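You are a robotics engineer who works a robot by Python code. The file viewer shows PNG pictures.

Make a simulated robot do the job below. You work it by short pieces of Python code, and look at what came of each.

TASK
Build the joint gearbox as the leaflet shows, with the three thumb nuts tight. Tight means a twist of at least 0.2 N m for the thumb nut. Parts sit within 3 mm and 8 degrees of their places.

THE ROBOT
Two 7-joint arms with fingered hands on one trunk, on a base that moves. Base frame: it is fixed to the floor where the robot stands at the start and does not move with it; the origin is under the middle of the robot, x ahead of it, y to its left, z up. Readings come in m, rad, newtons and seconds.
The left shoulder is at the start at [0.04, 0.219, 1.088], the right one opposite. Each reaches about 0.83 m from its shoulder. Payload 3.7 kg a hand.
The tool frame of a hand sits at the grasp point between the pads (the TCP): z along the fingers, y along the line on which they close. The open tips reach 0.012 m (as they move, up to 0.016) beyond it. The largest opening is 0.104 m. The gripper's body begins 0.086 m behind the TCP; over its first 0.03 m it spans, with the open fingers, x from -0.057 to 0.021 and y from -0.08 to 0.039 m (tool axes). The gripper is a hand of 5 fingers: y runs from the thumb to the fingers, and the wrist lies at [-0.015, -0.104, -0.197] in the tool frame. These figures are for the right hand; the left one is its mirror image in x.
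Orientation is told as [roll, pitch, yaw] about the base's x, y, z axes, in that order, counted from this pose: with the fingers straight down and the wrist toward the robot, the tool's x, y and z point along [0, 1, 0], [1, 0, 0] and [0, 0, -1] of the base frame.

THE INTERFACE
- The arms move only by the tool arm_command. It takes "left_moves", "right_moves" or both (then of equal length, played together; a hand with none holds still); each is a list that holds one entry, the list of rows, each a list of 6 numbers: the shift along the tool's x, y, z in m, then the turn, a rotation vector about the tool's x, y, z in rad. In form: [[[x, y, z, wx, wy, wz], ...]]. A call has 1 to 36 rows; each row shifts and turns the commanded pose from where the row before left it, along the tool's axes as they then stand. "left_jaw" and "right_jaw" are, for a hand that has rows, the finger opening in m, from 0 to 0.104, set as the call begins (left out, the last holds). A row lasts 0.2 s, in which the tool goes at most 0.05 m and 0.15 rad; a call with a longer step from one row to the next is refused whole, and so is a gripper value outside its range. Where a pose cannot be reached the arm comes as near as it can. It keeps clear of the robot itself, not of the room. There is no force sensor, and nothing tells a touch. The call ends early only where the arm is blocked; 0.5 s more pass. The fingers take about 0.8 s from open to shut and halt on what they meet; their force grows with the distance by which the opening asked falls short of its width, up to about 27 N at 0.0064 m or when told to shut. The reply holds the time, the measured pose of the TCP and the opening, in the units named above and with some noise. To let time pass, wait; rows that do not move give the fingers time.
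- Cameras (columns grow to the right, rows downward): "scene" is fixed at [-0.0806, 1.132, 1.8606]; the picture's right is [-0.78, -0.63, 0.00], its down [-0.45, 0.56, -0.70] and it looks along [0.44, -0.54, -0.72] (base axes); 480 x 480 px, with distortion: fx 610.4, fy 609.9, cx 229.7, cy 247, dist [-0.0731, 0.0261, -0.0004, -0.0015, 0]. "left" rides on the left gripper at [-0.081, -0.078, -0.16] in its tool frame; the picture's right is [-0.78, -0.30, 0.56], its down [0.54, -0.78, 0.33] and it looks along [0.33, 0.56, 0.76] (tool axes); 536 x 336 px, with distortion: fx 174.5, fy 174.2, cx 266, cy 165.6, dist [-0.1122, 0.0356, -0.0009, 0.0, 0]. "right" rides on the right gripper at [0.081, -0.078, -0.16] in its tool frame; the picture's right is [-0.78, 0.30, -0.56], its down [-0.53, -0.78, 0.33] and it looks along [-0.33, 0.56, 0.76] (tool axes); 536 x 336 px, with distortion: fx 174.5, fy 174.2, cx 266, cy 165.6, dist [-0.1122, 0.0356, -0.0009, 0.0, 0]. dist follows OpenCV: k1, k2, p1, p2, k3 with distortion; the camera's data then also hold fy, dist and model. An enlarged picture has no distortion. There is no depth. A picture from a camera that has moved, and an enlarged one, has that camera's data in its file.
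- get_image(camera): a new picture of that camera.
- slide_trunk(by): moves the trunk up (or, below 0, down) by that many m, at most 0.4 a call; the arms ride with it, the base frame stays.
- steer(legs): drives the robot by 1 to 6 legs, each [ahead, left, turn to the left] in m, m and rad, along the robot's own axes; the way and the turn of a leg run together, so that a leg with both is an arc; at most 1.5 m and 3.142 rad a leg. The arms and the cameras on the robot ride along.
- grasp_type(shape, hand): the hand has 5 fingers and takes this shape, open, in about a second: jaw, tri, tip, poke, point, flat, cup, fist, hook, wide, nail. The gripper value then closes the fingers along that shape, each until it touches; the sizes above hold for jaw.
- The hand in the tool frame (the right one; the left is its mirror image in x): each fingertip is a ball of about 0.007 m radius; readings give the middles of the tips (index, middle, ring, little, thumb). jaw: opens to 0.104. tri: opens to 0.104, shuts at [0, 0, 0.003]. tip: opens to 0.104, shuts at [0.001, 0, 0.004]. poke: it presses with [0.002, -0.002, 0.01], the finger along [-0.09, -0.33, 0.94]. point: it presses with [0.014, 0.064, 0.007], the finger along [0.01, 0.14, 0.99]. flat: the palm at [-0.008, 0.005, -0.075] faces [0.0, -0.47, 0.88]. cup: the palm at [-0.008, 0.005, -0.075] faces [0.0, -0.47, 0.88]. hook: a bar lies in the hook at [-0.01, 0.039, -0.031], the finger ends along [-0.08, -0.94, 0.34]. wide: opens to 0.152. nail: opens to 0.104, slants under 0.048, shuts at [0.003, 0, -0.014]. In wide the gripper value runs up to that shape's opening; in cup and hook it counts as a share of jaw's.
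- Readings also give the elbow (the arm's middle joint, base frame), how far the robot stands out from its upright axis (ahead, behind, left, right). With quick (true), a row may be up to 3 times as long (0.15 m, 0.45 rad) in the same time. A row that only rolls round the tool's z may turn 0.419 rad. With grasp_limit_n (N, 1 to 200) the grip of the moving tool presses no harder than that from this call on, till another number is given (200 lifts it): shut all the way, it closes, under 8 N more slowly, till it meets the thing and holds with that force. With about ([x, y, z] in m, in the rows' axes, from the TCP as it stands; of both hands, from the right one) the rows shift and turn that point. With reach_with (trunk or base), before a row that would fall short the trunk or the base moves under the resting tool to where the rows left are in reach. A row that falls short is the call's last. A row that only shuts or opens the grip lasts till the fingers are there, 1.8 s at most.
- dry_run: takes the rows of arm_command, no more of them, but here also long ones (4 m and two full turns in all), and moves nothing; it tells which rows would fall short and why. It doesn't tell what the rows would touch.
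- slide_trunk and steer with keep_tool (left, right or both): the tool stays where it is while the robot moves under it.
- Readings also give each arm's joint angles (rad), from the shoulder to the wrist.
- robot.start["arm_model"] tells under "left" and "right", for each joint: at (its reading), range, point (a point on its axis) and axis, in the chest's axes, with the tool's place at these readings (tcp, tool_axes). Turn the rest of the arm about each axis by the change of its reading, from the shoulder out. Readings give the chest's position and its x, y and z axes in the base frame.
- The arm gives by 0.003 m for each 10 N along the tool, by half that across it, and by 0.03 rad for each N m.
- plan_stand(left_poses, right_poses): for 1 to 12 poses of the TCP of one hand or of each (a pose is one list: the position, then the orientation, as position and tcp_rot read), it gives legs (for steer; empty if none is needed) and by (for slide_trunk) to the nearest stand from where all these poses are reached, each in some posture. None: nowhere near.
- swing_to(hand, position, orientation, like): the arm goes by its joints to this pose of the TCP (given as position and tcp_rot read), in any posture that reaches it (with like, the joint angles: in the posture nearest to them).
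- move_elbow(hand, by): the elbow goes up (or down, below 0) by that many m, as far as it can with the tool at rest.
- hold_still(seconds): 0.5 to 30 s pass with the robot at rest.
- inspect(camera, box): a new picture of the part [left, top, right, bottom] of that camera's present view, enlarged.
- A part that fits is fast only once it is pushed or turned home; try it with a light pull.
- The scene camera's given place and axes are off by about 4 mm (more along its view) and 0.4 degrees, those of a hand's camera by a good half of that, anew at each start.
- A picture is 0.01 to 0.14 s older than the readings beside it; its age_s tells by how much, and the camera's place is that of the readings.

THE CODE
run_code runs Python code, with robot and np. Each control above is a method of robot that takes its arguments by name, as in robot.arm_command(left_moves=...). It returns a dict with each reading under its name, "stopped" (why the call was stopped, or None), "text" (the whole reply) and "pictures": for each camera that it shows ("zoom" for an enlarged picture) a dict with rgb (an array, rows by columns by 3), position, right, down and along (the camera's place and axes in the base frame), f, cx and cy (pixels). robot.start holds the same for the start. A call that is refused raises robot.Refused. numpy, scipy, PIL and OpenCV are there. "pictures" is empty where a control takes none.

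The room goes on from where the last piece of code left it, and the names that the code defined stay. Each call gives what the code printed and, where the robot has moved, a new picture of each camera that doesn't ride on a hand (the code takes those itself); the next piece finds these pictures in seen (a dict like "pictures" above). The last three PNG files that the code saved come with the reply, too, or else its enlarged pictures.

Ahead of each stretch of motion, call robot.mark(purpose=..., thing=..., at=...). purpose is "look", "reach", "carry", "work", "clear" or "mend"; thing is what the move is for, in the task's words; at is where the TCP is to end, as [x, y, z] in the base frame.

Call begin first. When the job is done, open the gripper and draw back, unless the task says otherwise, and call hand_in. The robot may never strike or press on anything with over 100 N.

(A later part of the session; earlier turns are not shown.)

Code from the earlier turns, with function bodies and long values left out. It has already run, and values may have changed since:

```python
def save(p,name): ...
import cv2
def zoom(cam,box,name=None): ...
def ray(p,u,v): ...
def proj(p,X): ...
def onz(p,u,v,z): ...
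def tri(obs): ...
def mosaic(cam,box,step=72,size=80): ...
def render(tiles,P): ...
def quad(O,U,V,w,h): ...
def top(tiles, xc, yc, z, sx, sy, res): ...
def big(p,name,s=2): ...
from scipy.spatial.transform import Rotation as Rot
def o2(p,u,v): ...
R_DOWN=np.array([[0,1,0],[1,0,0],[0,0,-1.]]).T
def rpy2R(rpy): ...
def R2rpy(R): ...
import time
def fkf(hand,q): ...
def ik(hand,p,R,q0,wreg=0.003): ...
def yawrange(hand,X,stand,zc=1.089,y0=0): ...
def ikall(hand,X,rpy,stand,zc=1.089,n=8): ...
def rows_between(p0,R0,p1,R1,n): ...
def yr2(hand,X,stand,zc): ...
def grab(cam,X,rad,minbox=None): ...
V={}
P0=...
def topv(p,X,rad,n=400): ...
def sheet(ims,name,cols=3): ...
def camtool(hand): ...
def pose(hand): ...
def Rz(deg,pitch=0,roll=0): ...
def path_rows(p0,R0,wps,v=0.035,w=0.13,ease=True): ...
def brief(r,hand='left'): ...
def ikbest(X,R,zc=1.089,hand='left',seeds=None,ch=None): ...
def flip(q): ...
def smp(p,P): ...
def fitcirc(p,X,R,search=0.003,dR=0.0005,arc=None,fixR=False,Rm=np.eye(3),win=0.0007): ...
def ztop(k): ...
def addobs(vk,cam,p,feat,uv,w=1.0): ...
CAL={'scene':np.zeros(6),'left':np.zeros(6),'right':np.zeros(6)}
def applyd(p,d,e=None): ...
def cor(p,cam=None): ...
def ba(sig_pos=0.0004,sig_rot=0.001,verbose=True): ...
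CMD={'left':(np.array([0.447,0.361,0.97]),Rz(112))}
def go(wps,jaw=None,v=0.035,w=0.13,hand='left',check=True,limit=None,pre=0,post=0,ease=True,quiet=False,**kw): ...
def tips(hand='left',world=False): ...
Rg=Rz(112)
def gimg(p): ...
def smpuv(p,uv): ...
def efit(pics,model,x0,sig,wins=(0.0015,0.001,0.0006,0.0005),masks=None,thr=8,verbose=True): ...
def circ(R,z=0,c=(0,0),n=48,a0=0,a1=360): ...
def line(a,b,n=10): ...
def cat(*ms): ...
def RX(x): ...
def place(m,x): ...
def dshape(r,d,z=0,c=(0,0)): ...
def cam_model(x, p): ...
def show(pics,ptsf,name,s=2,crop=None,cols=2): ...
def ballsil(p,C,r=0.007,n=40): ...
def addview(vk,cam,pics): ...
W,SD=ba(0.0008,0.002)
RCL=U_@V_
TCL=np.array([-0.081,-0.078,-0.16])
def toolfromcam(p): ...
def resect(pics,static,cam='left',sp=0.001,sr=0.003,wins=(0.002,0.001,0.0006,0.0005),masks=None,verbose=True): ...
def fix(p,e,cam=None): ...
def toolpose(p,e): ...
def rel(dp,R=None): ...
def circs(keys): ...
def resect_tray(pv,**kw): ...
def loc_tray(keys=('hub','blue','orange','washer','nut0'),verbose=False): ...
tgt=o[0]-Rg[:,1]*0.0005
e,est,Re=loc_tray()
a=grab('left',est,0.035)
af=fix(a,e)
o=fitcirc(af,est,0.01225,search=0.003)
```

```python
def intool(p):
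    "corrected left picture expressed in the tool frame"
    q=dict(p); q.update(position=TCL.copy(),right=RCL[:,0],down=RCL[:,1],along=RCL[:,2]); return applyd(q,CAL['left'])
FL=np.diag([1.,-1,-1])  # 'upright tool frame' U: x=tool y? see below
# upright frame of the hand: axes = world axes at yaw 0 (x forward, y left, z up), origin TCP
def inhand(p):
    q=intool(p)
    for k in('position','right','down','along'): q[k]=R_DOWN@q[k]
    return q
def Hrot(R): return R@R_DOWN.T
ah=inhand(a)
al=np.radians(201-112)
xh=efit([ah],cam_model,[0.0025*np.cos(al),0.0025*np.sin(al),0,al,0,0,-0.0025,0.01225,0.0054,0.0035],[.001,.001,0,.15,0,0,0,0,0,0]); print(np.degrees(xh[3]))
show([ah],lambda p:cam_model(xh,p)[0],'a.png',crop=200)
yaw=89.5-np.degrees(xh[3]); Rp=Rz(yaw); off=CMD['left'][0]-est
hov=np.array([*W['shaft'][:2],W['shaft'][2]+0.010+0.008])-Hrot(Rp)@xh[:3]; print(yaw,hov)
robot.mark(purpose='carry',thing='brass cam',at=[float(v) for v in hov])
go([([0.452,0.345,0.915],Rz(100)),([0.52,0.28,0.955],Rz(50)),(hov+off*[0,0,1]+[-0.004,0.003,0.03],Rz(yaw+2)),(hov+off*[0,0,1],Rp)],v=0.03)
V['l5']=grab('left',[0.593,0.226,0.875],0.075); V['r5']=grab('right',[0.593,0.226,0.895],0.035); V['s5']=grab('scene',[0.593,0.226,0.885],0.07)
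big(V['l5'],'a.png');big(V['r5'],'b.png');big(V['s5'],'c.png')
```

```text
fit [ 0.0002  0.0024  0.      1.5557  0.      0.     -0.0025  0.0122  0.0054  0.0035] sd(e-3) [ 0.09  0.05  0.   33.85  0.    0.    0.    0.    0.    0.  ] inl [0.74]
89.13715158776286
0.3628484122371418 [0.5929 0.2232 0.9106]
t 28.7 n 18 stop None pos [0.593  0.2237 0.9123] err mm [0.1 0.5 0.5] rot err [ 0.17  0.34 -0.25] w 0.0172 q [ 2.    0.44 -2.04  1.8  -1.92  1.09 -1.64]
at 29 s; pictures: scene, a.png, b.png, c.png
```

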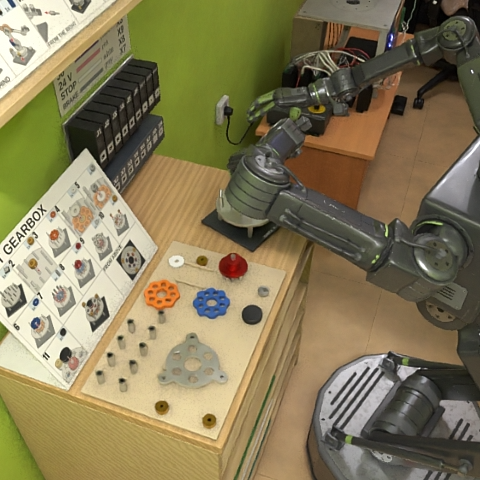

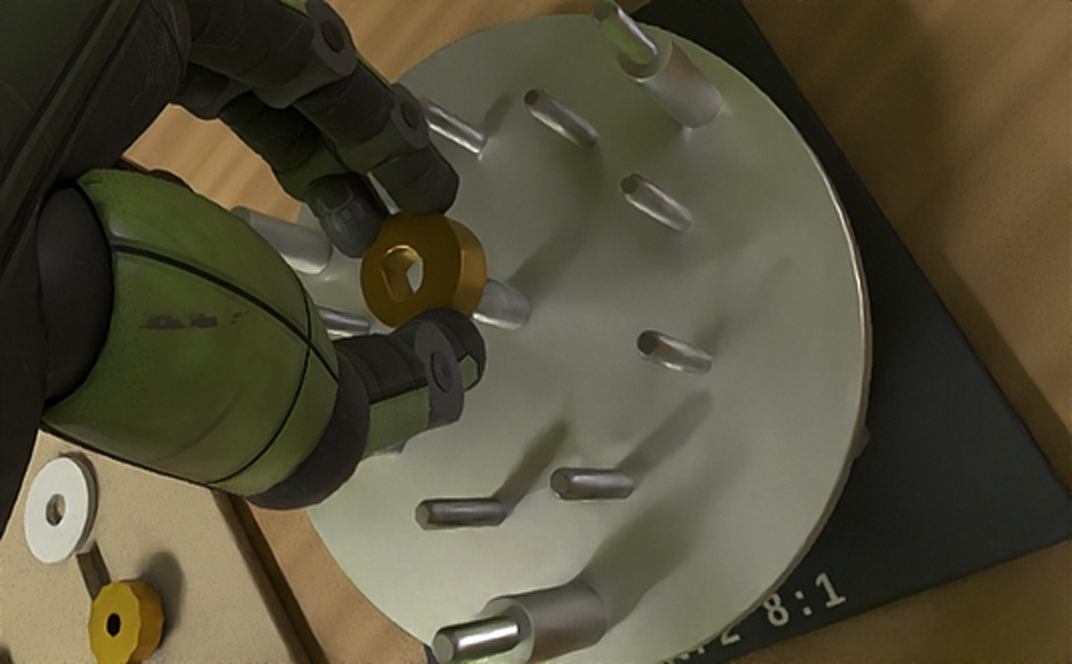

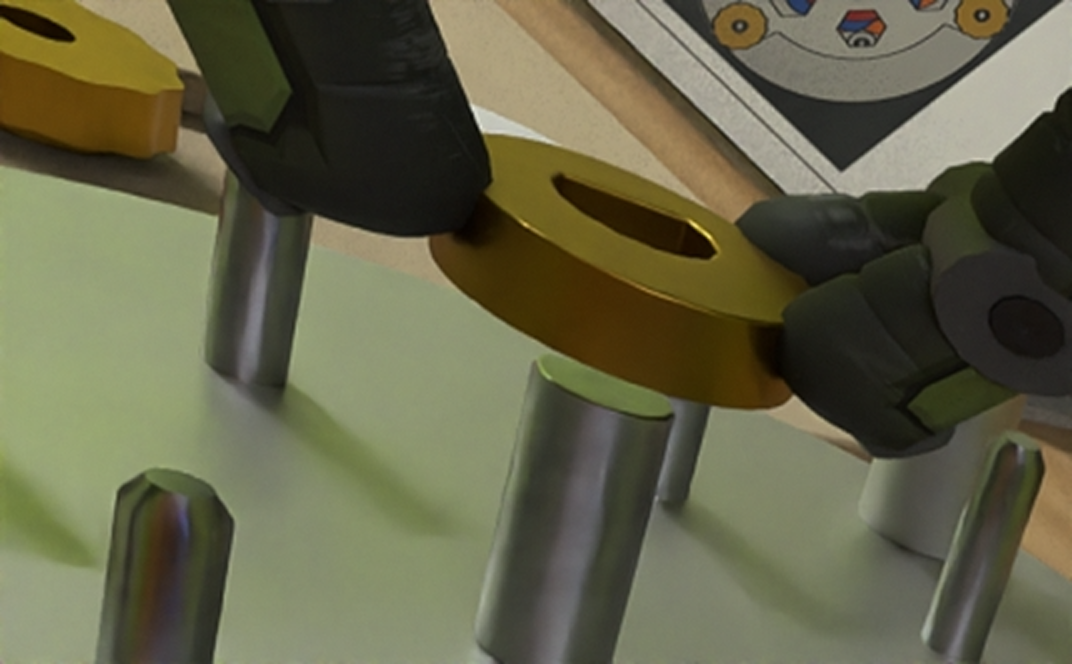

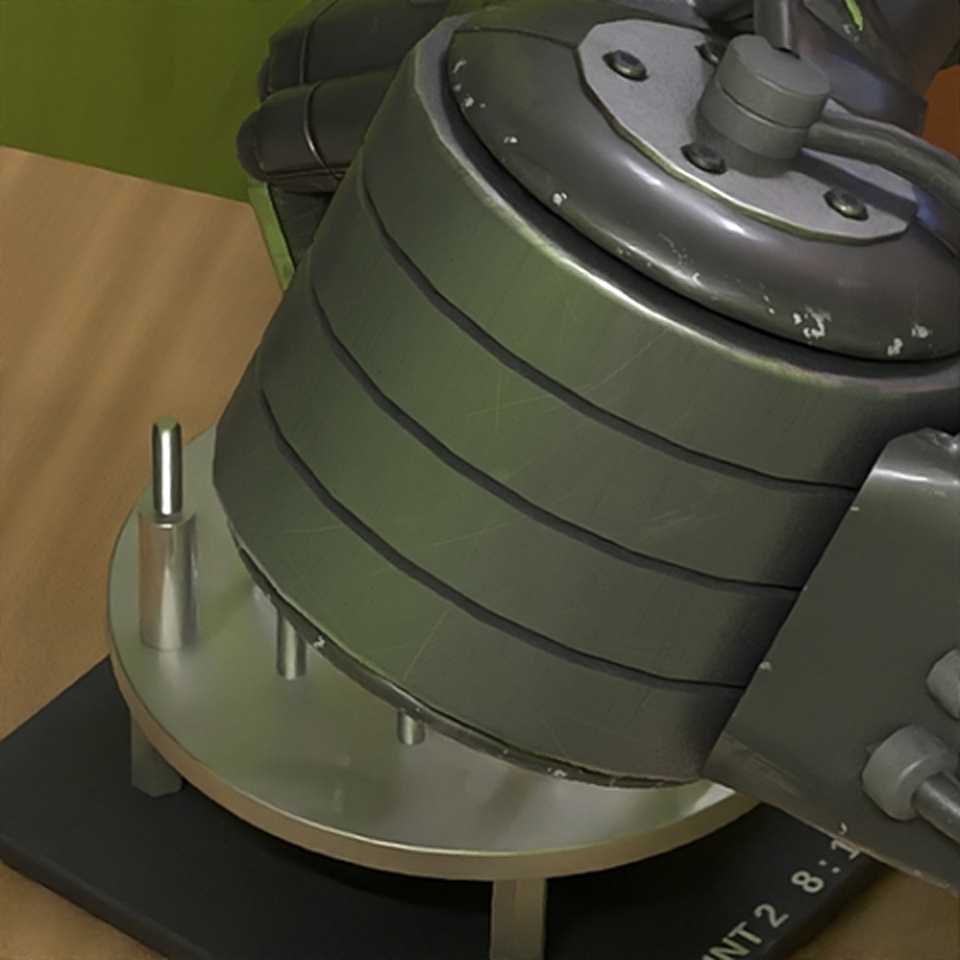

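```python
GP=dict(cx=0.5928,cy=0.2257,zp=0.858,th=np.radians(-90.5),Rpl=0.078,Rr=0.0455,rp=0.003,hp=0.032,Rq=0.066,rq=0.006,hq=0.036,rs=0.003,hs=0.057,rsh=0.005,hsh=0.0345)
GK=list(GP)
def sil(p,c,r,z0,z1,n=8):
    d=np.array(c[:2])-p['position'][:2]; D=np.linalg.norm(d); d/=D; u=np.array([-d[1],d[0]]); k=r/max(D,r*1.01); out=[]
    for s in(-1,1):
        q=np.array(c[:2])+r*(s*u*np.sqrt(1-k*k)-d*k); out.append(line([*q,z0],[*q,z1],n))
    return cat(*out)
def near_arc(p,c,r,z,n=8,half=70,far=False):
    d=p['position'][:2]-np.array(c[:2]); a=np.degrees(np.arctan2(d[1],d[0]))+(180 if far else 0); return circ(r,z,c[:2],n,a-half,a+half)
def pinxy(j,g=None):
    g=g or GP; a=g['th']+np.radians(40*j); return np.array([g['cx']+g['Rr']*np.cos(a),g['cy']+g['Rr']*np.sin(a)])
def postxy(j,g=None):
    g=g or GP; a=g['th']+np.radians(20+120*j); return np.array([g['cx']+g['Rq']*np.cos(a),g['cy']+g['Rq']*np.sin(a)])
def gear(p,g=None,pins=range(9),shaft=True,zlow=0.002,studs=True,posts=range(3)):
    g=g or GP; c=(g['cx'],g['cy']); z=g['zp']; ms=[circ(g['Rpl'],z,c,120)]
    for j in pins:
        q=pinxy(j,g); ms+=[sil(p,q,g['rp'],z+zlow,z+g['hp']-0.003,7),near_arc(p,q,0.002,z+g['hp'],4,50,True)]
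        if zlow<0.003: ms.append(near_arc(p,q,g['rp'],z,4,55))
    for j in posts:
        q=postxy(j,g); ms+=[sil(p,q,g['rq'],z+0.002,z+g['hq']-0.001,9),near_arc(p,q,g['rq'],z,6)]
        if studs: ms+=[near_arc(p,q,g['rq'],z+g['hq'],8,90),sil(p,q,g['rs'],z+g['hq']+0.008,z+g['hs']-0.003,5),near_arc(p,q,0.002,z+g['hs'],4,50,True)]
    if shaft:
        a=np.degrees(g['th']); ms+=[circ(g['rsh']-0.0003,z+g['hsh'],c,16,a-125,a+125)]
        if p['position'][1]<0.2: ms.append(sil(p,c,g['rsh'],z+0.002,z+g['hsh']-0.002,10))
    return cat(*ms)
def unfix(m,p,e):
    Rr=cv2.Rodrigues(np.array(e[3:6],float))[0]; c0=p['position']; return (m[0]-c0-e[:3])@Rr+c0,m[1]@Rr
def segdist(P,o,a,b):
    # distance between sight segments o->P and the segment a-b (sampled)
    S=a+np.linspace(0,1,8)[:,None]*(b-a); d=P-o; L=np.linalg.norm(d,axis=1); d=d/L[:,None]
    t=np.clip((S-o)@d.T,0,L[None]); return np.linalg.norm(S[:,None]-o-t[...,None]*d[None],axis=-1).min(0)
def handcaps(T=None,extra=()):
    T=tips() if T is None else T; caps=[]
    for i in(0,1): 
        if T[i][2]>-0.03: caps+=[(T[i],np.array([T[i][0],max(T[i][1]+0.012,0.045),-0.03]),0.011)]
    caps+=[(np.array([-0.005,0.05,-0.03]),np.array([-0.005,0.04,-0.08]),0.014),(T[4],np.array([0,min(T[4][1],-0.04),-0.06]),0.013),(np.array([0,-0.04,-0.06]),np.array([0,-0.03,-0.1]),0.02),(np.array([0.02,0.03,-0.06]),np.array([0.02,-0.04,-0.11]),0.035)]
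    return caps+list(extra)
def mkmask(tp,caps):
    pos,R=tp; cw=[(pos+R@a,pos+R@b,r) for a,b,r in caps]
    def m(P,p):
        ok=np.ones(len(P),bool)
        if p.get('nomask'): return ok
        for a,b,r in cw: ok&=segdist(P,p['position'],a,b)>r
        return ok
    return m
V['r5b']=grab('right',[0.6,0.226,0.875],0.055)
vs=['s0','l0','r1','l1','l5','r5b','r5']; vi={'l0':0,'r1':1,'l1':2,'l5':3,'r5b':4,'r5':4}
pics=[dict(cor(V[k]),key=k,nomask=k in('s0','l0','r1','l1')) for k in vs]
def gm(x,p):
    g=dict(zip(GK,x[:15])); m=gear(p,g)
    return m if p['key']=='s0' else unfix(m,p,x[15+6*vi[p['key']]:21+6*vi[p['key']]])
mk=mkmask(pose('left'),handcaps(extra=[(np.array([0,0,0.003]),np.array([0,0,0.007]),0.015)]))
x0=np.r_[[GP[k] for k in GK],np.zeros(30)]
show(pics[:1]+pics[4:5],lambda p:gm(x0,p)[0],'a.png',cols=1)
```

```text
at 29 s; pictures: a.png
```

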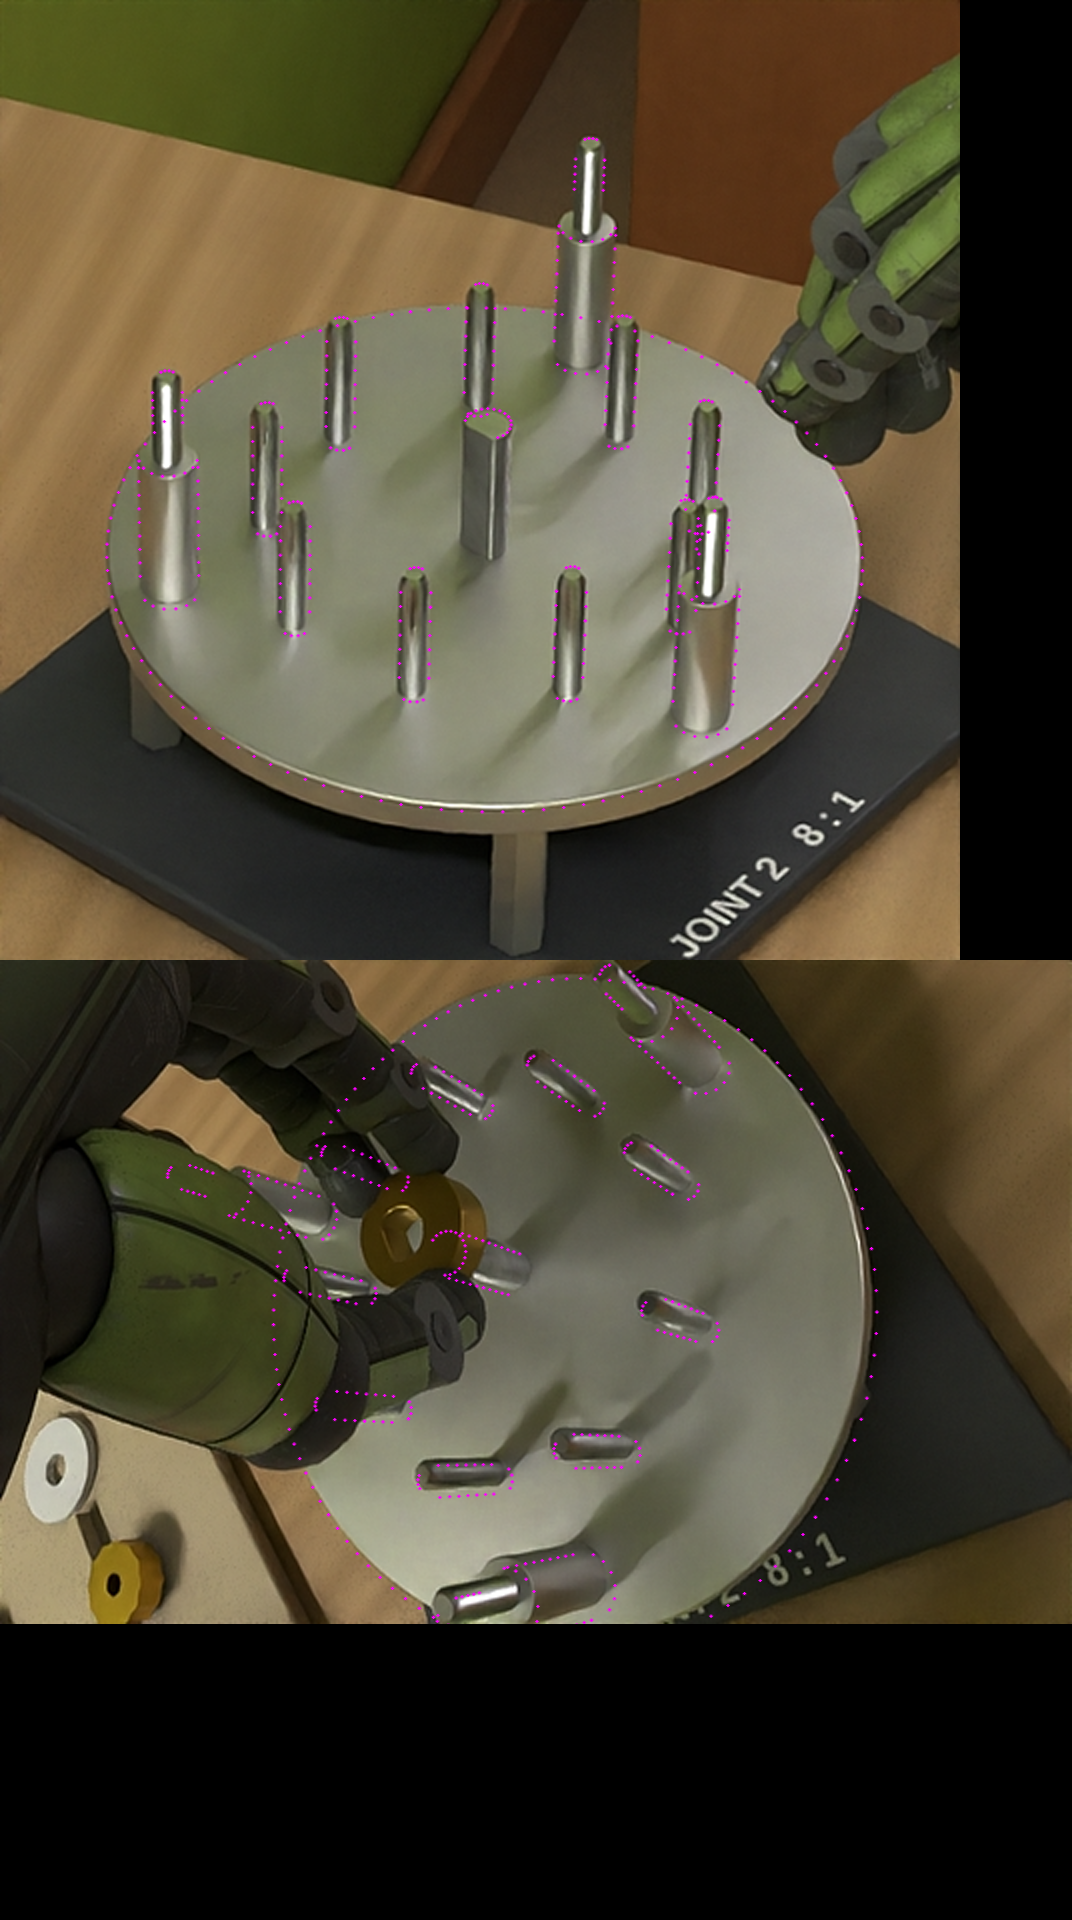

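```python
def coarse(pics,static,masks=None,rng_=0.003,st=0.0005,zs=(-0.001,0,0.001)):
    g=np.arange(-rng_,rng_+1e-9,st); D=np.stack(np.meshgrid(g,g,zs),-1).reshape(-1,3); sc=0
    for p in pics:
        P,T=static(p)
        if masks is not None: k=masks(P,p); P,T=P[k],T[k]
        uv=proj(p,P); h,w=p['rgb'].shape[:2]; k=(uv[:,0]>8)&(uv[:,0]<w-8)&(uv[:,1]>8)&(uv[:,1]<h-8); P,T,uv=P[k],T[k],uv[k]
        if len(P)==0: continue
        t=proj(p,P+T*1e-4)-uv; t/=np.linalg.norm(t,axis=1)[:,None]; n=np.c_[t[:,1],-t[:,0]]
        UV=proj(p,P[None]+D[:,None]); d=np.linalg.norm(smpuv(p,UV+n*1.2)-smpuv(p,UV-n*1.2),axis=-1); sc=sc+np.sqrt(np.nan_to_num(d)).sum(1)
    return D[np.argmax(sc)]
GP.update(zp=0.8592,hp=0.031,hq=0.036,hs=0.056,hsh=0.0335,Rpl=0.0775)
x0=np.r_[[GP[k] for k in GK],np.zeros(30)]
for k,i in(('l0',0),('r1',1),('l1',2),('l5',3),('r5b',4)):
    p=[q for q in pics if q['key']==k]; d=coarse(p,gear,mk,0.004); x0[15+6*i:18+6*i]=-d; print(k,d)
print(coarse(pics[:1],gear))
sig=np.r_[[.002,.002,.002,.02,.001,.001,.0003,.002,.001,.0003,.002,.0003,.002,.0003,.002],([.0015]*3+[.003]*3)*5]
t0=time.time(); xg=efit(pics,gm,x0,sig,wins=(0.0012,0.0008,0.0006,0.0005),masks=mk,verbose=True); print(time.time()-t0)
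print({k:round(v,5) for k,v in zip(GK,xg)},np.degrees(xg[3]))
show([pics[4],pics[5]],lambda p:(lambda P:P[mk(P,p)])(gm(xg,p)[0]),'a.png',cols=1)
```

```text
l0 [0.     0.0005 0.001 ]
r1 [ 0.0005 -0.0005  0.001 ]
l1 [-0.0005  0.001   0.001 ]
l5 [ 0.002   0.0005 -0.001 ]
r5b [ 0.0005 -0.001   0.    ]
[-0.001   0.0015  0.001 ]
fit [ 0.5932  0.2256  0.8588 -1.5817  0.0778  0.046   0.0029  0.0309  0.066   0.0059  0.0344  0.0029  0.0562  0.005   0.0332  0.0002  0.0003 -0.0006  0.0006
  0.0013 -0.0031 -0.0001  0.0011 -0.0007 -0.0009  0.0004 -0.0013  0.0007  0.0006 -0.0008 -0.0024  0.0011 -0.0009 -0.0015 -0.0013  0.0013  0.0017  0.0027
 -0.0006 -0.0004 -0.0001  0.0002  0.0002  0.0004  0.0004] sd(e-3) [0.35 0.47 0.52 0.66 0.07 0.04 0.02 0.07 0.06 0.03 0.13 0.05 0.13 0.03 0.15 0.51 0.71 0.66 1.26 1.21 1.11 0.63 0.7  0.58 1.39 1.46 1.1  0.51 0.56 0.6  1.05
 1.04 0.9  0.45 0.61 0.47 1.83 1.62 1.31 0.39 0.65 0.51 0.94 0.99 0.84] inl [0.78, 0.58, 0.64, 0.65, 0.47, 0.37, 0.13]
135.59958291053772
{'cx': np.float64(0.59317), 'cy': np.float64(0.22561), 'zp': np.float64(0.85879), 'th': np.float64(-1.58165), 'Rpl': np.float64(0.07784), 'Rr': np.float64(0.04599), 'rp': np.float64(0.0029), 'hp': np.float64(0.03091), 'Rq': np.float64(0.06605), 'rq': np.float64(0.0059), 'hq': np.float64(0.03441), 'rs': np.float64(0.00288), 'hs': np.float64(0.05619), 'rsh': np.float64(0.00498), 'hsh': np.float64(0.03317)} -90.62196522680081
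at 29 s; pictures: a.png
```

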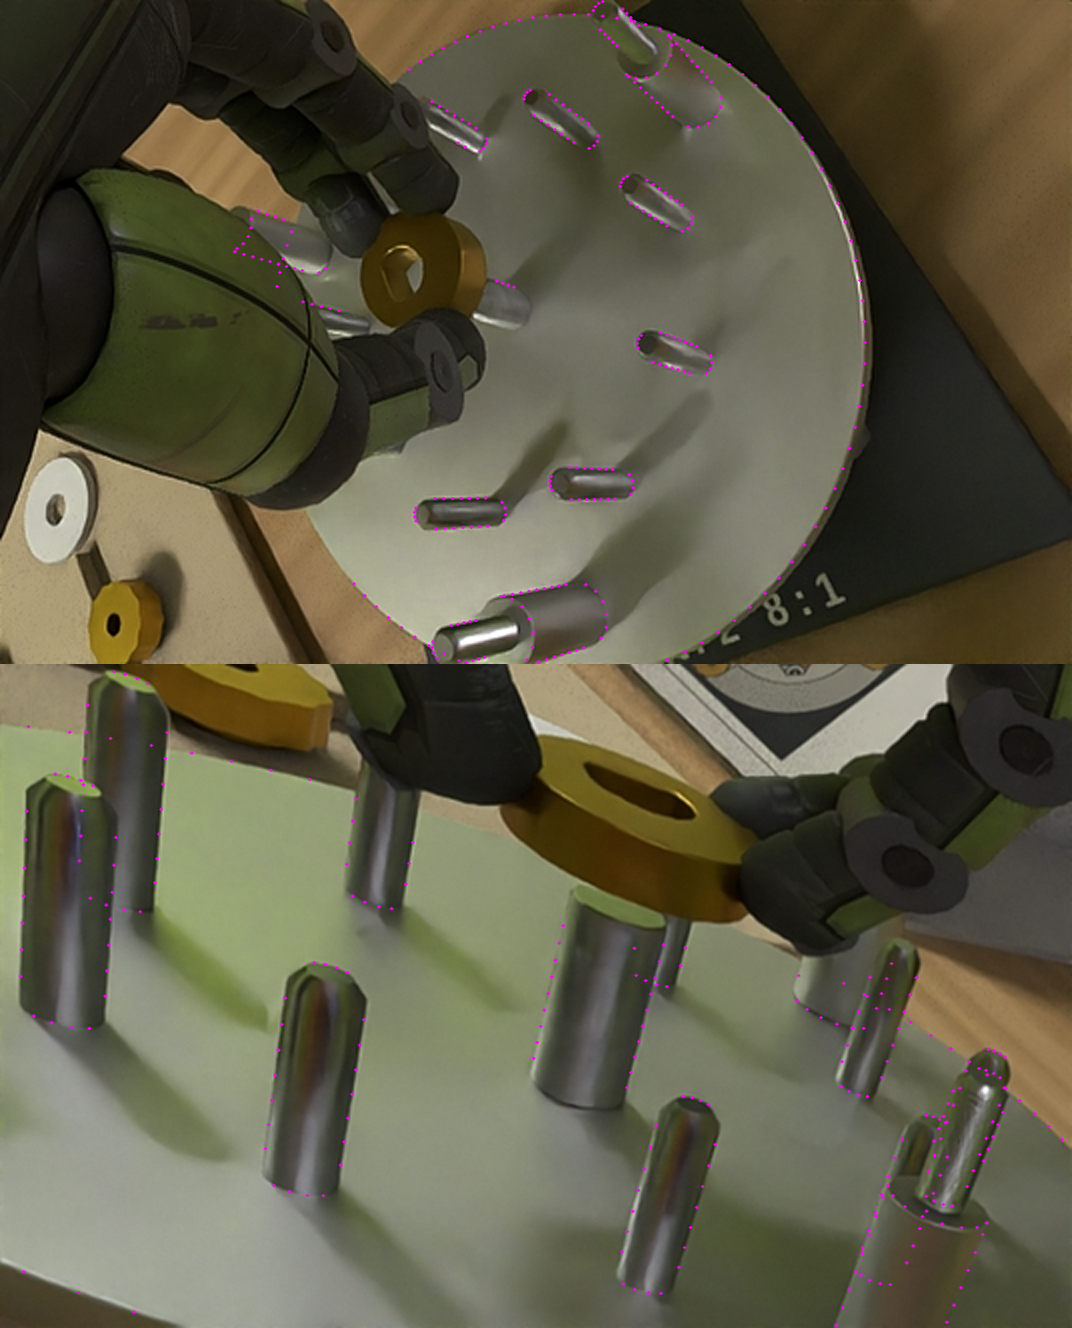

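```python
GP.update(dict(zip(GK,map(float,xg[:15])))); GP.update(Rr=0.046,Rq=0.066)
eL=xg[15+18:21+18]; eR=xg[15+24:21+24]; GC=np.array([GP['cx'],GP['cy']]); ZP=GP['zp']
l6=grab('left',[0.593,0.226,0.90],0.025); lf=fix(l6,eL); rf=fix(V['r5'],eR); rfb=fix(V['r5b'],eR)
def shaft_model(x,p):
    ms=[sil(p,x[:2],x[3],ZP+0.002,ZP+(0.031 if p['cam']=='right' else 0.012),14),near_arc(p,x[:2],x[3],ZP,8,60)]
    if p['cam']=='right': ms.append(circ(x[4],x[2],x[:2],24,-215,35))
    return cat(*ms)
xs=efit([lf,rf,rfb],shaft_model,[*GC,ZP+GP['hsh'],0.0049,0.0046],[.001,.001,.001,.0003,.0005]); print((xs[:2]-GC)*1000)
def cam3(x,p,ecc=-0.0025,R=0.01225,h=0.010):
    Rr=RX(x); c=Rr@[ecc,0,0]+x[:3]; d=Rr.T@(p['position']-c); a=np.degrees(np.arctan2(d[1],d[0]))
    return place(cat(circ(R,0,(ecc,0),48),dshape(0.0054,0.0035),circ(R,-h,(ecc,0),24,a-80,a+80)),x)
est,Re=toolpose(l6,eL); print('tool',est,(est-CMD['left'][0])*1000,np.degrees(R2rpy(Re)))
x0=np.r_[est+Hrot(Re)@xh[:3],xh[3]+R2rpy(Re)[2],0,0]
xc=efit([lf,rf],cam3,x0,[.001,.001,.001,.1,.05,.05]); print(x0,np.degrees(xc[3:]))
bot=xc[:3]+RX(xc)@[0,0,-0.01]; print('hole bottom - shaft top (mm)',(bot-xs[:3])*1000)
show([lf,rf],lambda p:np.vstack([cam3(xc,p)[0],shaft_model(xs,p)[0]]),'a.png',cols=1)
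```

```text
fit [0.5932 0.2258 0.8919 0.005  0.0045] sd(e-3) [0.04 0.1  0.08 0.02 0.06] inl [0.89, 0.82, 0.9]
[0.0269 0.1949]
tool [0.5922 0.223  0.9109] [-0.7437 -0.2176 -0.8677] [0.2261 0.2802 0.0984]
fit [ 0.5923  0.2251  0.9103  1.6381 -0.009   0.0167] sd(e-3) [ 0.06  0.07  0.06 28.52  5.42  7.37] inl [0.78, 0.8]
[0.5923 0.2254 0.9109 1.5575 0.     0.    ] [93.8554 -0.5169  0.959 ]
hole bottom - shaft top (mm) [-1.0967 -0.8361  8.4556]
at 29 s; pictures: a.png
```

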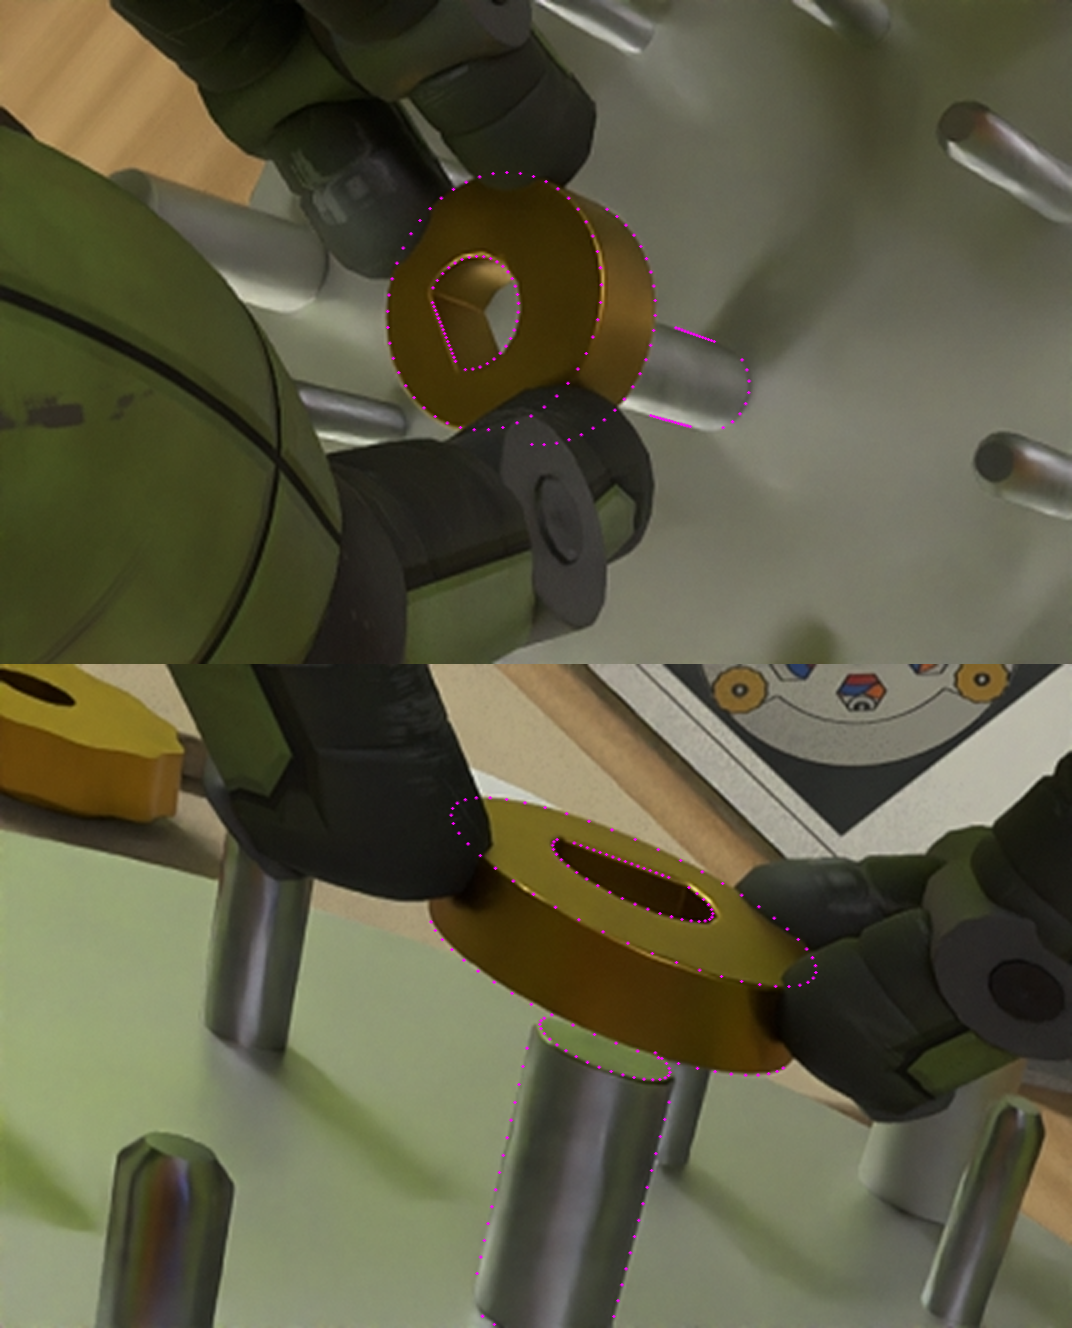

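```python
def rectv(p,X,rad,n=500,grid=None):
    im=topv(p,X,rad,n).copy(); return im
e0=lambda k:xg[15+6*vi[k]:21+6*vi[k]]
ims=[rectv(ah,[0.0002,0.0024,0],0.009),rectv(inhand(l6),[0.0002,0.0024,0],0.009),rectv(rf,xc[:3],0.009),
 rectv(cor(V['s0']),[*GC,0.892],0.009),rectv(fix(V['r1'],e0('r1')),[*GC,0.892],0.009),rectv(fix(V['l1'],e0('l1')),[*GC,0.892],0.009)]
ims=[cv2.normalize(i,None,0,255,cv2.NORM_MINMAX) for i in ims]
for im in ims:
    for x in(125,150,175): im[::6,x]=(255,0,255)
sheet(ims,'a.png')
```

```text
at 29 s; pictures: a.png
```

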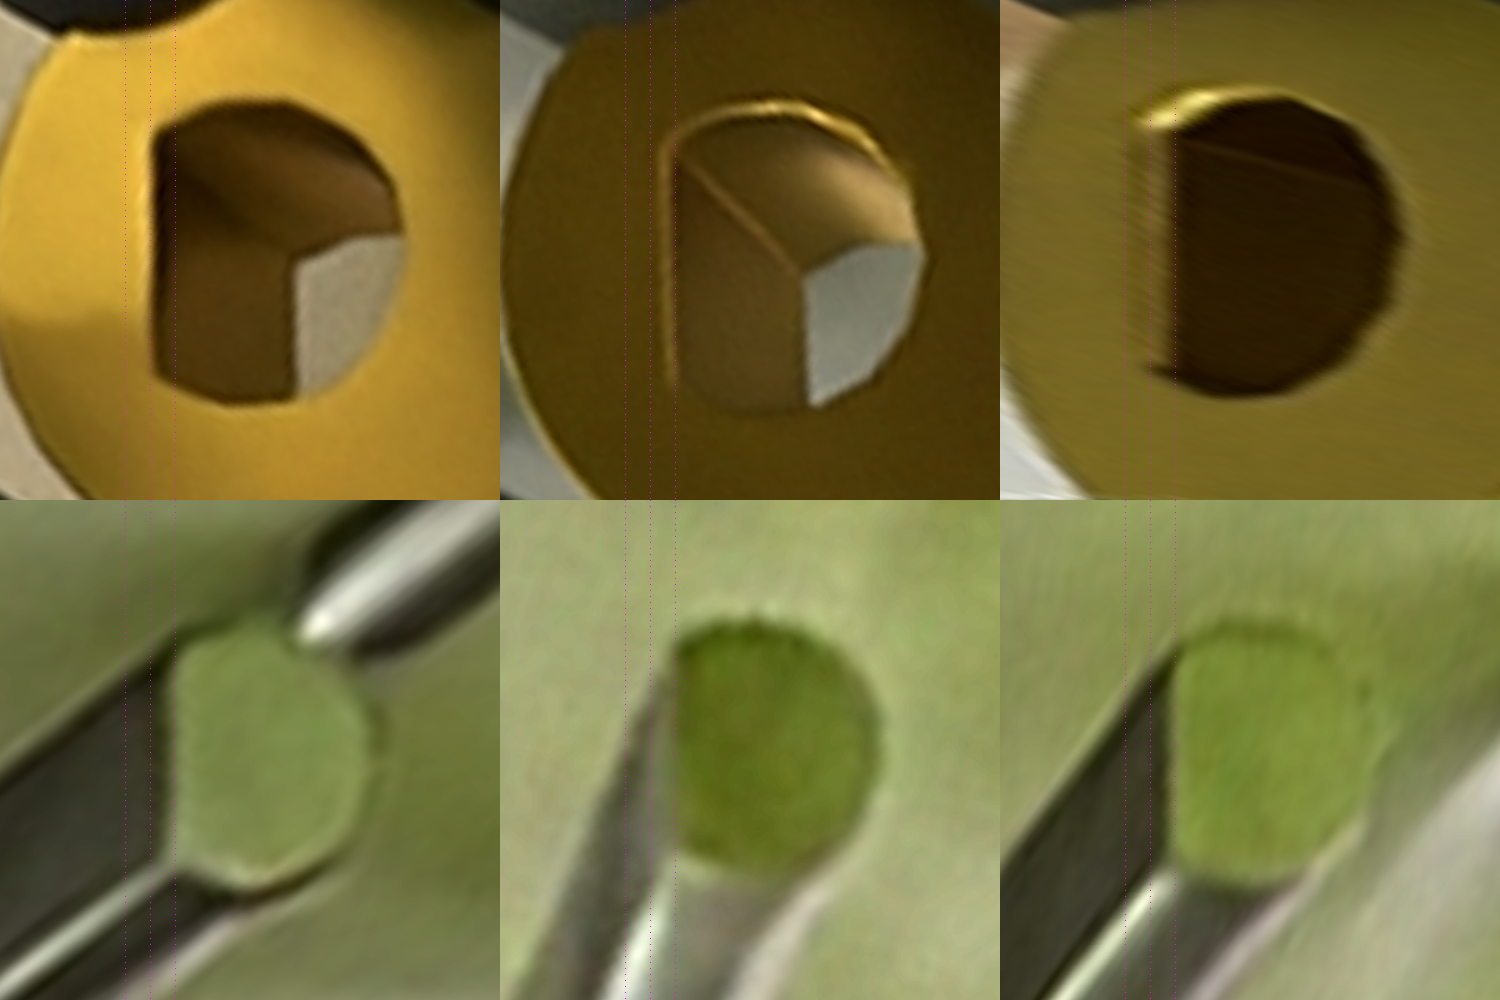

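```python
GC=(GC+xs[:2])/2; GP.update(cx=GC[0],cy=GC[1]); ZS=0.8919
GV=dict(pins=range(9),shaft=True,zlow=0.002)
def loc_gear(extra=(),gv=None,right=True,verbose=True,static=None):
    gv=gv or GV; st=static or (lambda p:gear(p,**gv)); out={}
    mk=mkmask(pose('left'),handcaps(extra=extra))
    for cam,rad,X in(('left',0.075,[*GC,0.875]),('right',0.055,[GC[0]+0.007,GC[1],0.878])):
        if cam=='right' and not right: continue
        p=grab(cam,X,rad); d=coarse([cor(p)],st,mk,0.003,zs=(-0.0015,0,0.0015))
        pre=applyd(p,np.zeros(6),np.r_[-d,0,0,0]); e=resect([pre],st,cam,sp=0.0015,sr=0.003,wins=(0.001,0.0007,0.0005),masks=mk,verbose=verbose); e[:3]-=d
        out[cam]=e; out[cam+'pic']=fix(p,e)
        if cam=='left':
            est,Re=toolpose(p,e); out['tool']=(est,Re)
            print('true',est.round(4),'true-cmd mm',((est-CMD['left'][0])*1000).round(1),'rot',np.degrees(Rot.from_matrix(Re@CMD['left'][1].T).as_rotvec()).round(2))
    return out
def turn(deg,R=None): return Rot.from_euler('z',np.radians(deg)).as_matrix()@(CMD['left'][1] if R is None else R)
go([rel([0.0010,0.0008,-0.0068],turn(-2))],v=0.005)
CAMX=[(np.array([0,0,0.003]),np.array([0,0,0.007]),0.015)]
t0=time.time(); g=loc_gear(CAMX); est,Re=g['tool']
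lf=fix(grab('left',est,0.025),g['left']); rf=fix(grab('right',est-[0,0,0.008],0.025),g['right'])
x0=np.r_[est+Hrot(Re)@[0.0001,0.0021,-0.0006],np.radians(90),0,0]
xc=efit([lf,rf],cam3,x0,[.001,.001,.001,.05,.03,.03],wins=(0.001,0.0006,0.0005)); print(np.degrees(xc[3:]))
bot=xc[:3]+RX(xc)@[0,0,-0.01]; print('hole bottom - shaft top (mm)',(bot-[*GC,ZS])*1000,time.time()-t0)
show([lf,rf],lambda p:np.vstack([cam3(xc,p)[0],shaft_model(xs,p)[0]]),'a.png',cols=1)
```

```text
t 29.4 n 2 stop None pos [0.5943 0.2237 0.9054] err mm [ 0.4 -0.3  0.4] rot err [0.06 0.23 0.15] w 0.0172 q [ 1.99  0.44 -2.05  1.81 -1.94  1.06 -1.66]
fit [ 0.0004 -0.0007  0.0008  0.0012  0.0028  0.0017] sd(e-3) [0.35 0.37 0.27 1.86 1.69 1.39] inl [0.4]
true [0.5934 0.2229 0.9039] true-cmd mm [-0.5 -1.1 -1. ] rot [0.06 0.17 0.23]
fit [-0.0001 -0.0002  0.0003 -0.0001 -0.0005  0.0001] sd(e-3) [0.25 0.19 0.3  1.03 1.07 0.75] inl [0.33]
fit [ 0.5937  0.225   0.9032  1.6007 -0.0213  0.0077] sd(e-3) [ 0.06  0.07  0.07 24.67  6.14  7.76] inl [0.75, 0.75]
[91.7112 -1.2191  0.4421]
hole bottom - shaft top (mm) [ 0.4037 -0.9515  1.3365] 13.406324625015259
at 29 s; pictures: scene, a.png
```

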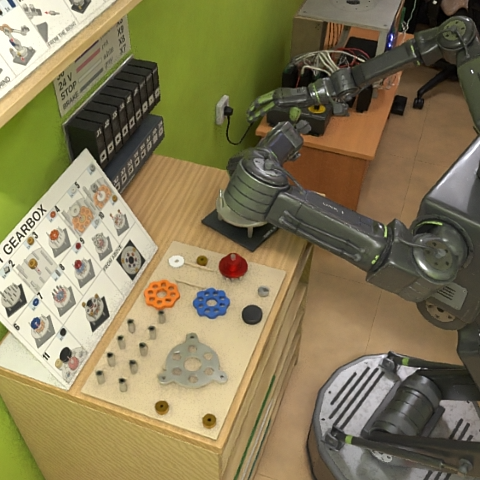

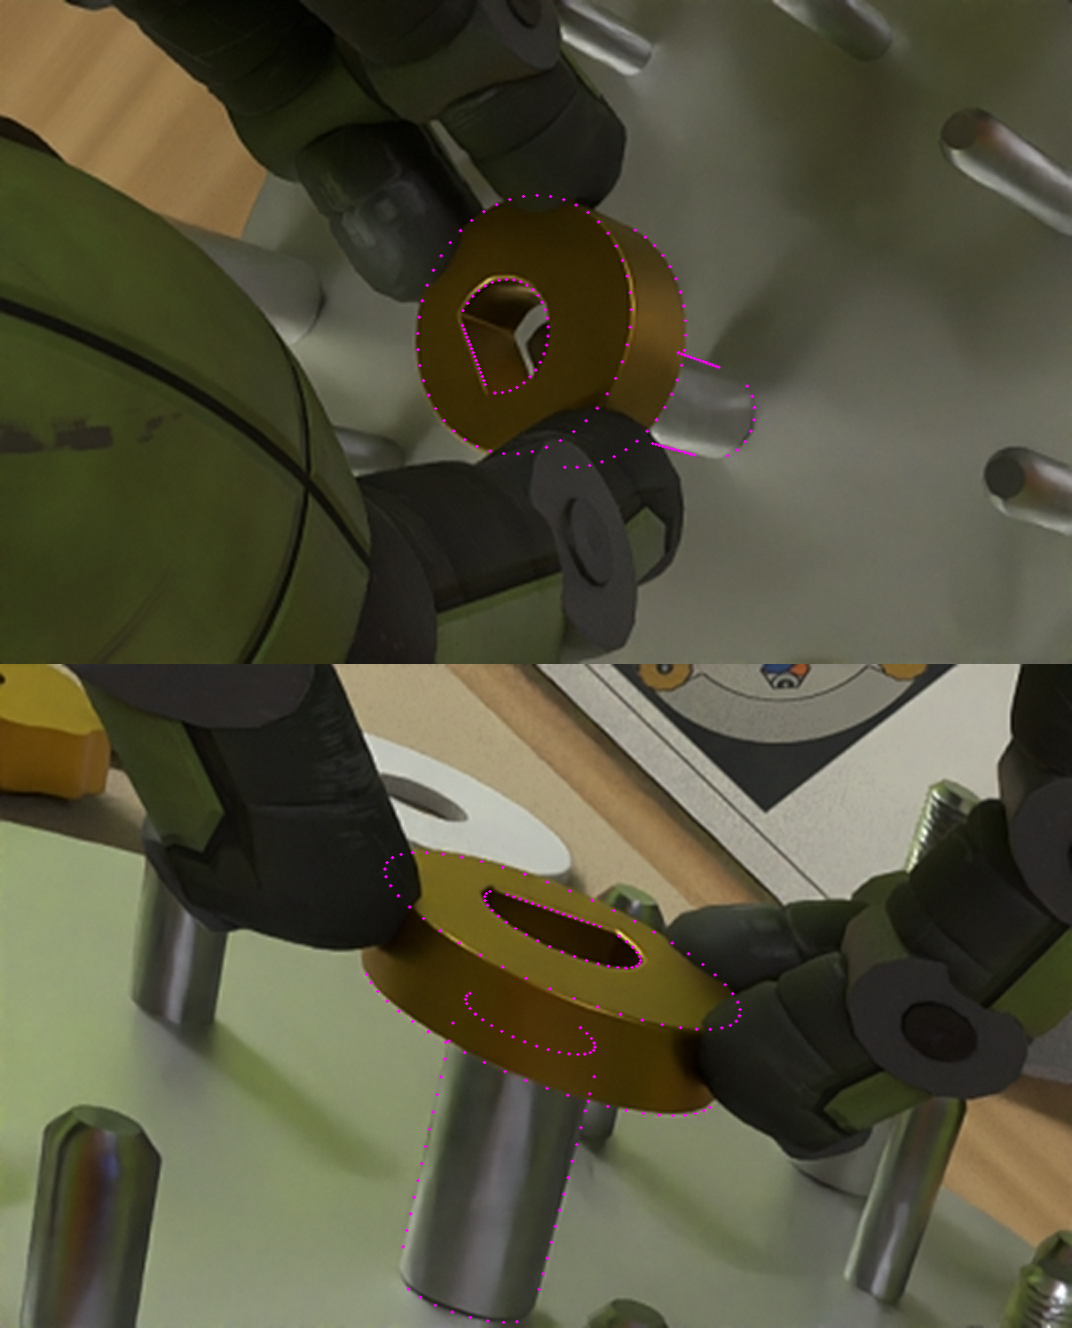

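```python
def meas_cam(ecc=-0.0025,hoff=[0.0001,0.0021,-0.0006],gv=None,name='a.png'):
    g=loc_gear(CAMX,gv,verbose=False); est,Re=g['tool']
    lf=fix(grab('left',est,0.025),g['left']); rf=fix(grab('right',est-[0,0,0.008],0.025),g['right'])
    x0=np.r_[est+Hrot(Re)@hoff,np.radians(90),0,0]; m=lambda x,p:cam3(x,p,ecc)
    xc=efit([lf,rf],m,x0,[.001,.001,.001,.05,.03,.03],wins=(0.001,0.0006,0.0005)); print(np.degrees(xc[3:]),'in hand',Hrot(Re).T@(xc[:3]-est))
    bot=xc[:3]+RX(xc)@[0,0,-0.01]; print('hole bottom - shaft top (mm)',((bot-[*GC,ZS])*1000).round(2))
    show([lf,rf],lambda p:m(xc,p)[0],name,cols=1); return xc,bot-[*GC,ZS]
go([rel([-0.0004,0.0008,-0.0007],turn(-0.8))],v=0.005)
xc,d=meas_cam()
```

```text
t 29.9 n 1 stop None pos [0.5939 0.2248 0.9047] err mm [0.4 0.  0.4] rot err [-0.05  0.23 -0.26] w 0.0172 q [ 1.99  0.45 -2.05  1.81 -1.94  1.05 -1.68]
true [0.5933 0.2238 0.9028] true-cmd mm [-0.2 -1.  -1.5] rot [ 0.08  0.26 -0.1 ]
fit [ 0.5934  0.2257  0.9024  1.5944 -0.0107  0.0129] sd(e-3) [ 0.06  0.07  0.08 26.76  6.33  7.76] inl [0.77, 0.8]
[91.3547 -0.6142  0.7419] in hand [ 0.      0.002  -0.0004]
hole bottom - shaft top (mm) [ 0.11 -0.07  0.5 ]
at 30 s; pictures: scene, a.png
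```

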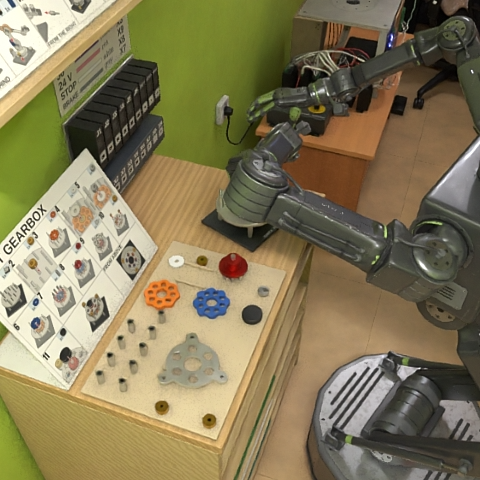

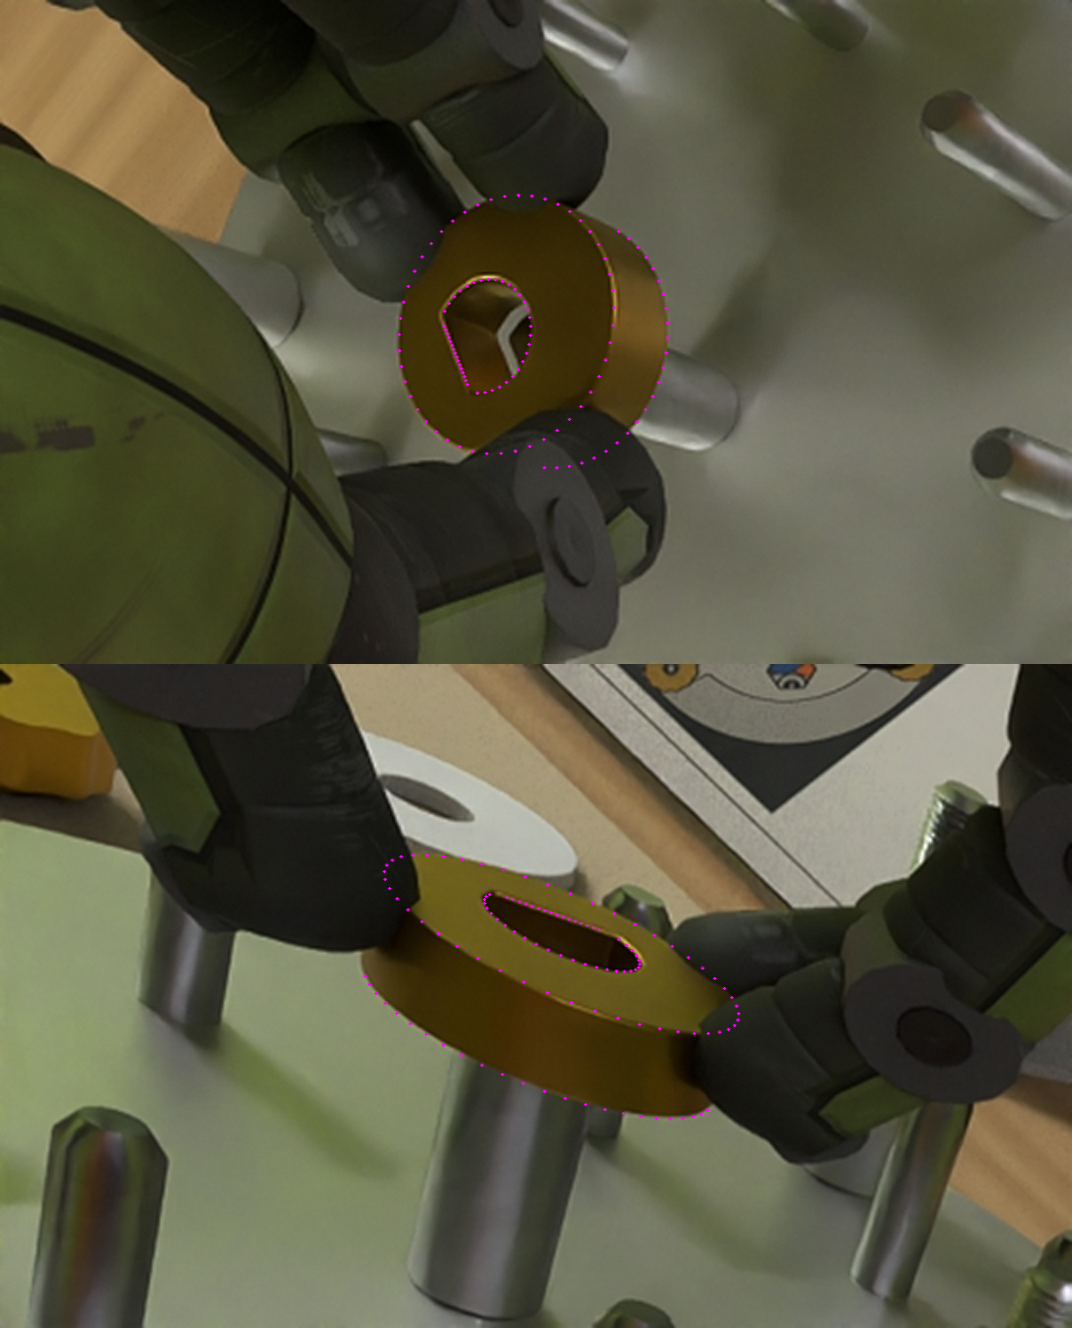

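```python
go([rel([0,0,-0.005],turn(-0.5))],v=0.002)
xc,d=meas_cam()
```

```text
t 31.3 n 4 stop None pos [0.5941 0.2235 0.8995] err mm [ 0.6 -1.3  0.2] rot err [ 0.02  0.34 -0.16] w 0.0172 q [ 1.98  0.45 -2.05  1.81 -1.95  1.04 -1.68]
true [0.5928 0.2233 0.8981] true-cmd mm [-0.7 -1.5 -1.2] rot [-0.03  0.35 -0.15]
fit [ 0.5931  0.2256  0.8976  1.5765 -0.009   0.0204] sd(e-3) [ 0.06  0.07  0.07 25.21  5.53  7.24] inl [0.81, 0.81]
[90.3263 -0.5142  1.1715] in hand [ 0.0001  0.0023 -0.0005]
hole bottom - shaft top (mm) [-0.28 -0.24 -4.29]
at 31 s; pictures: scene, a.png
```

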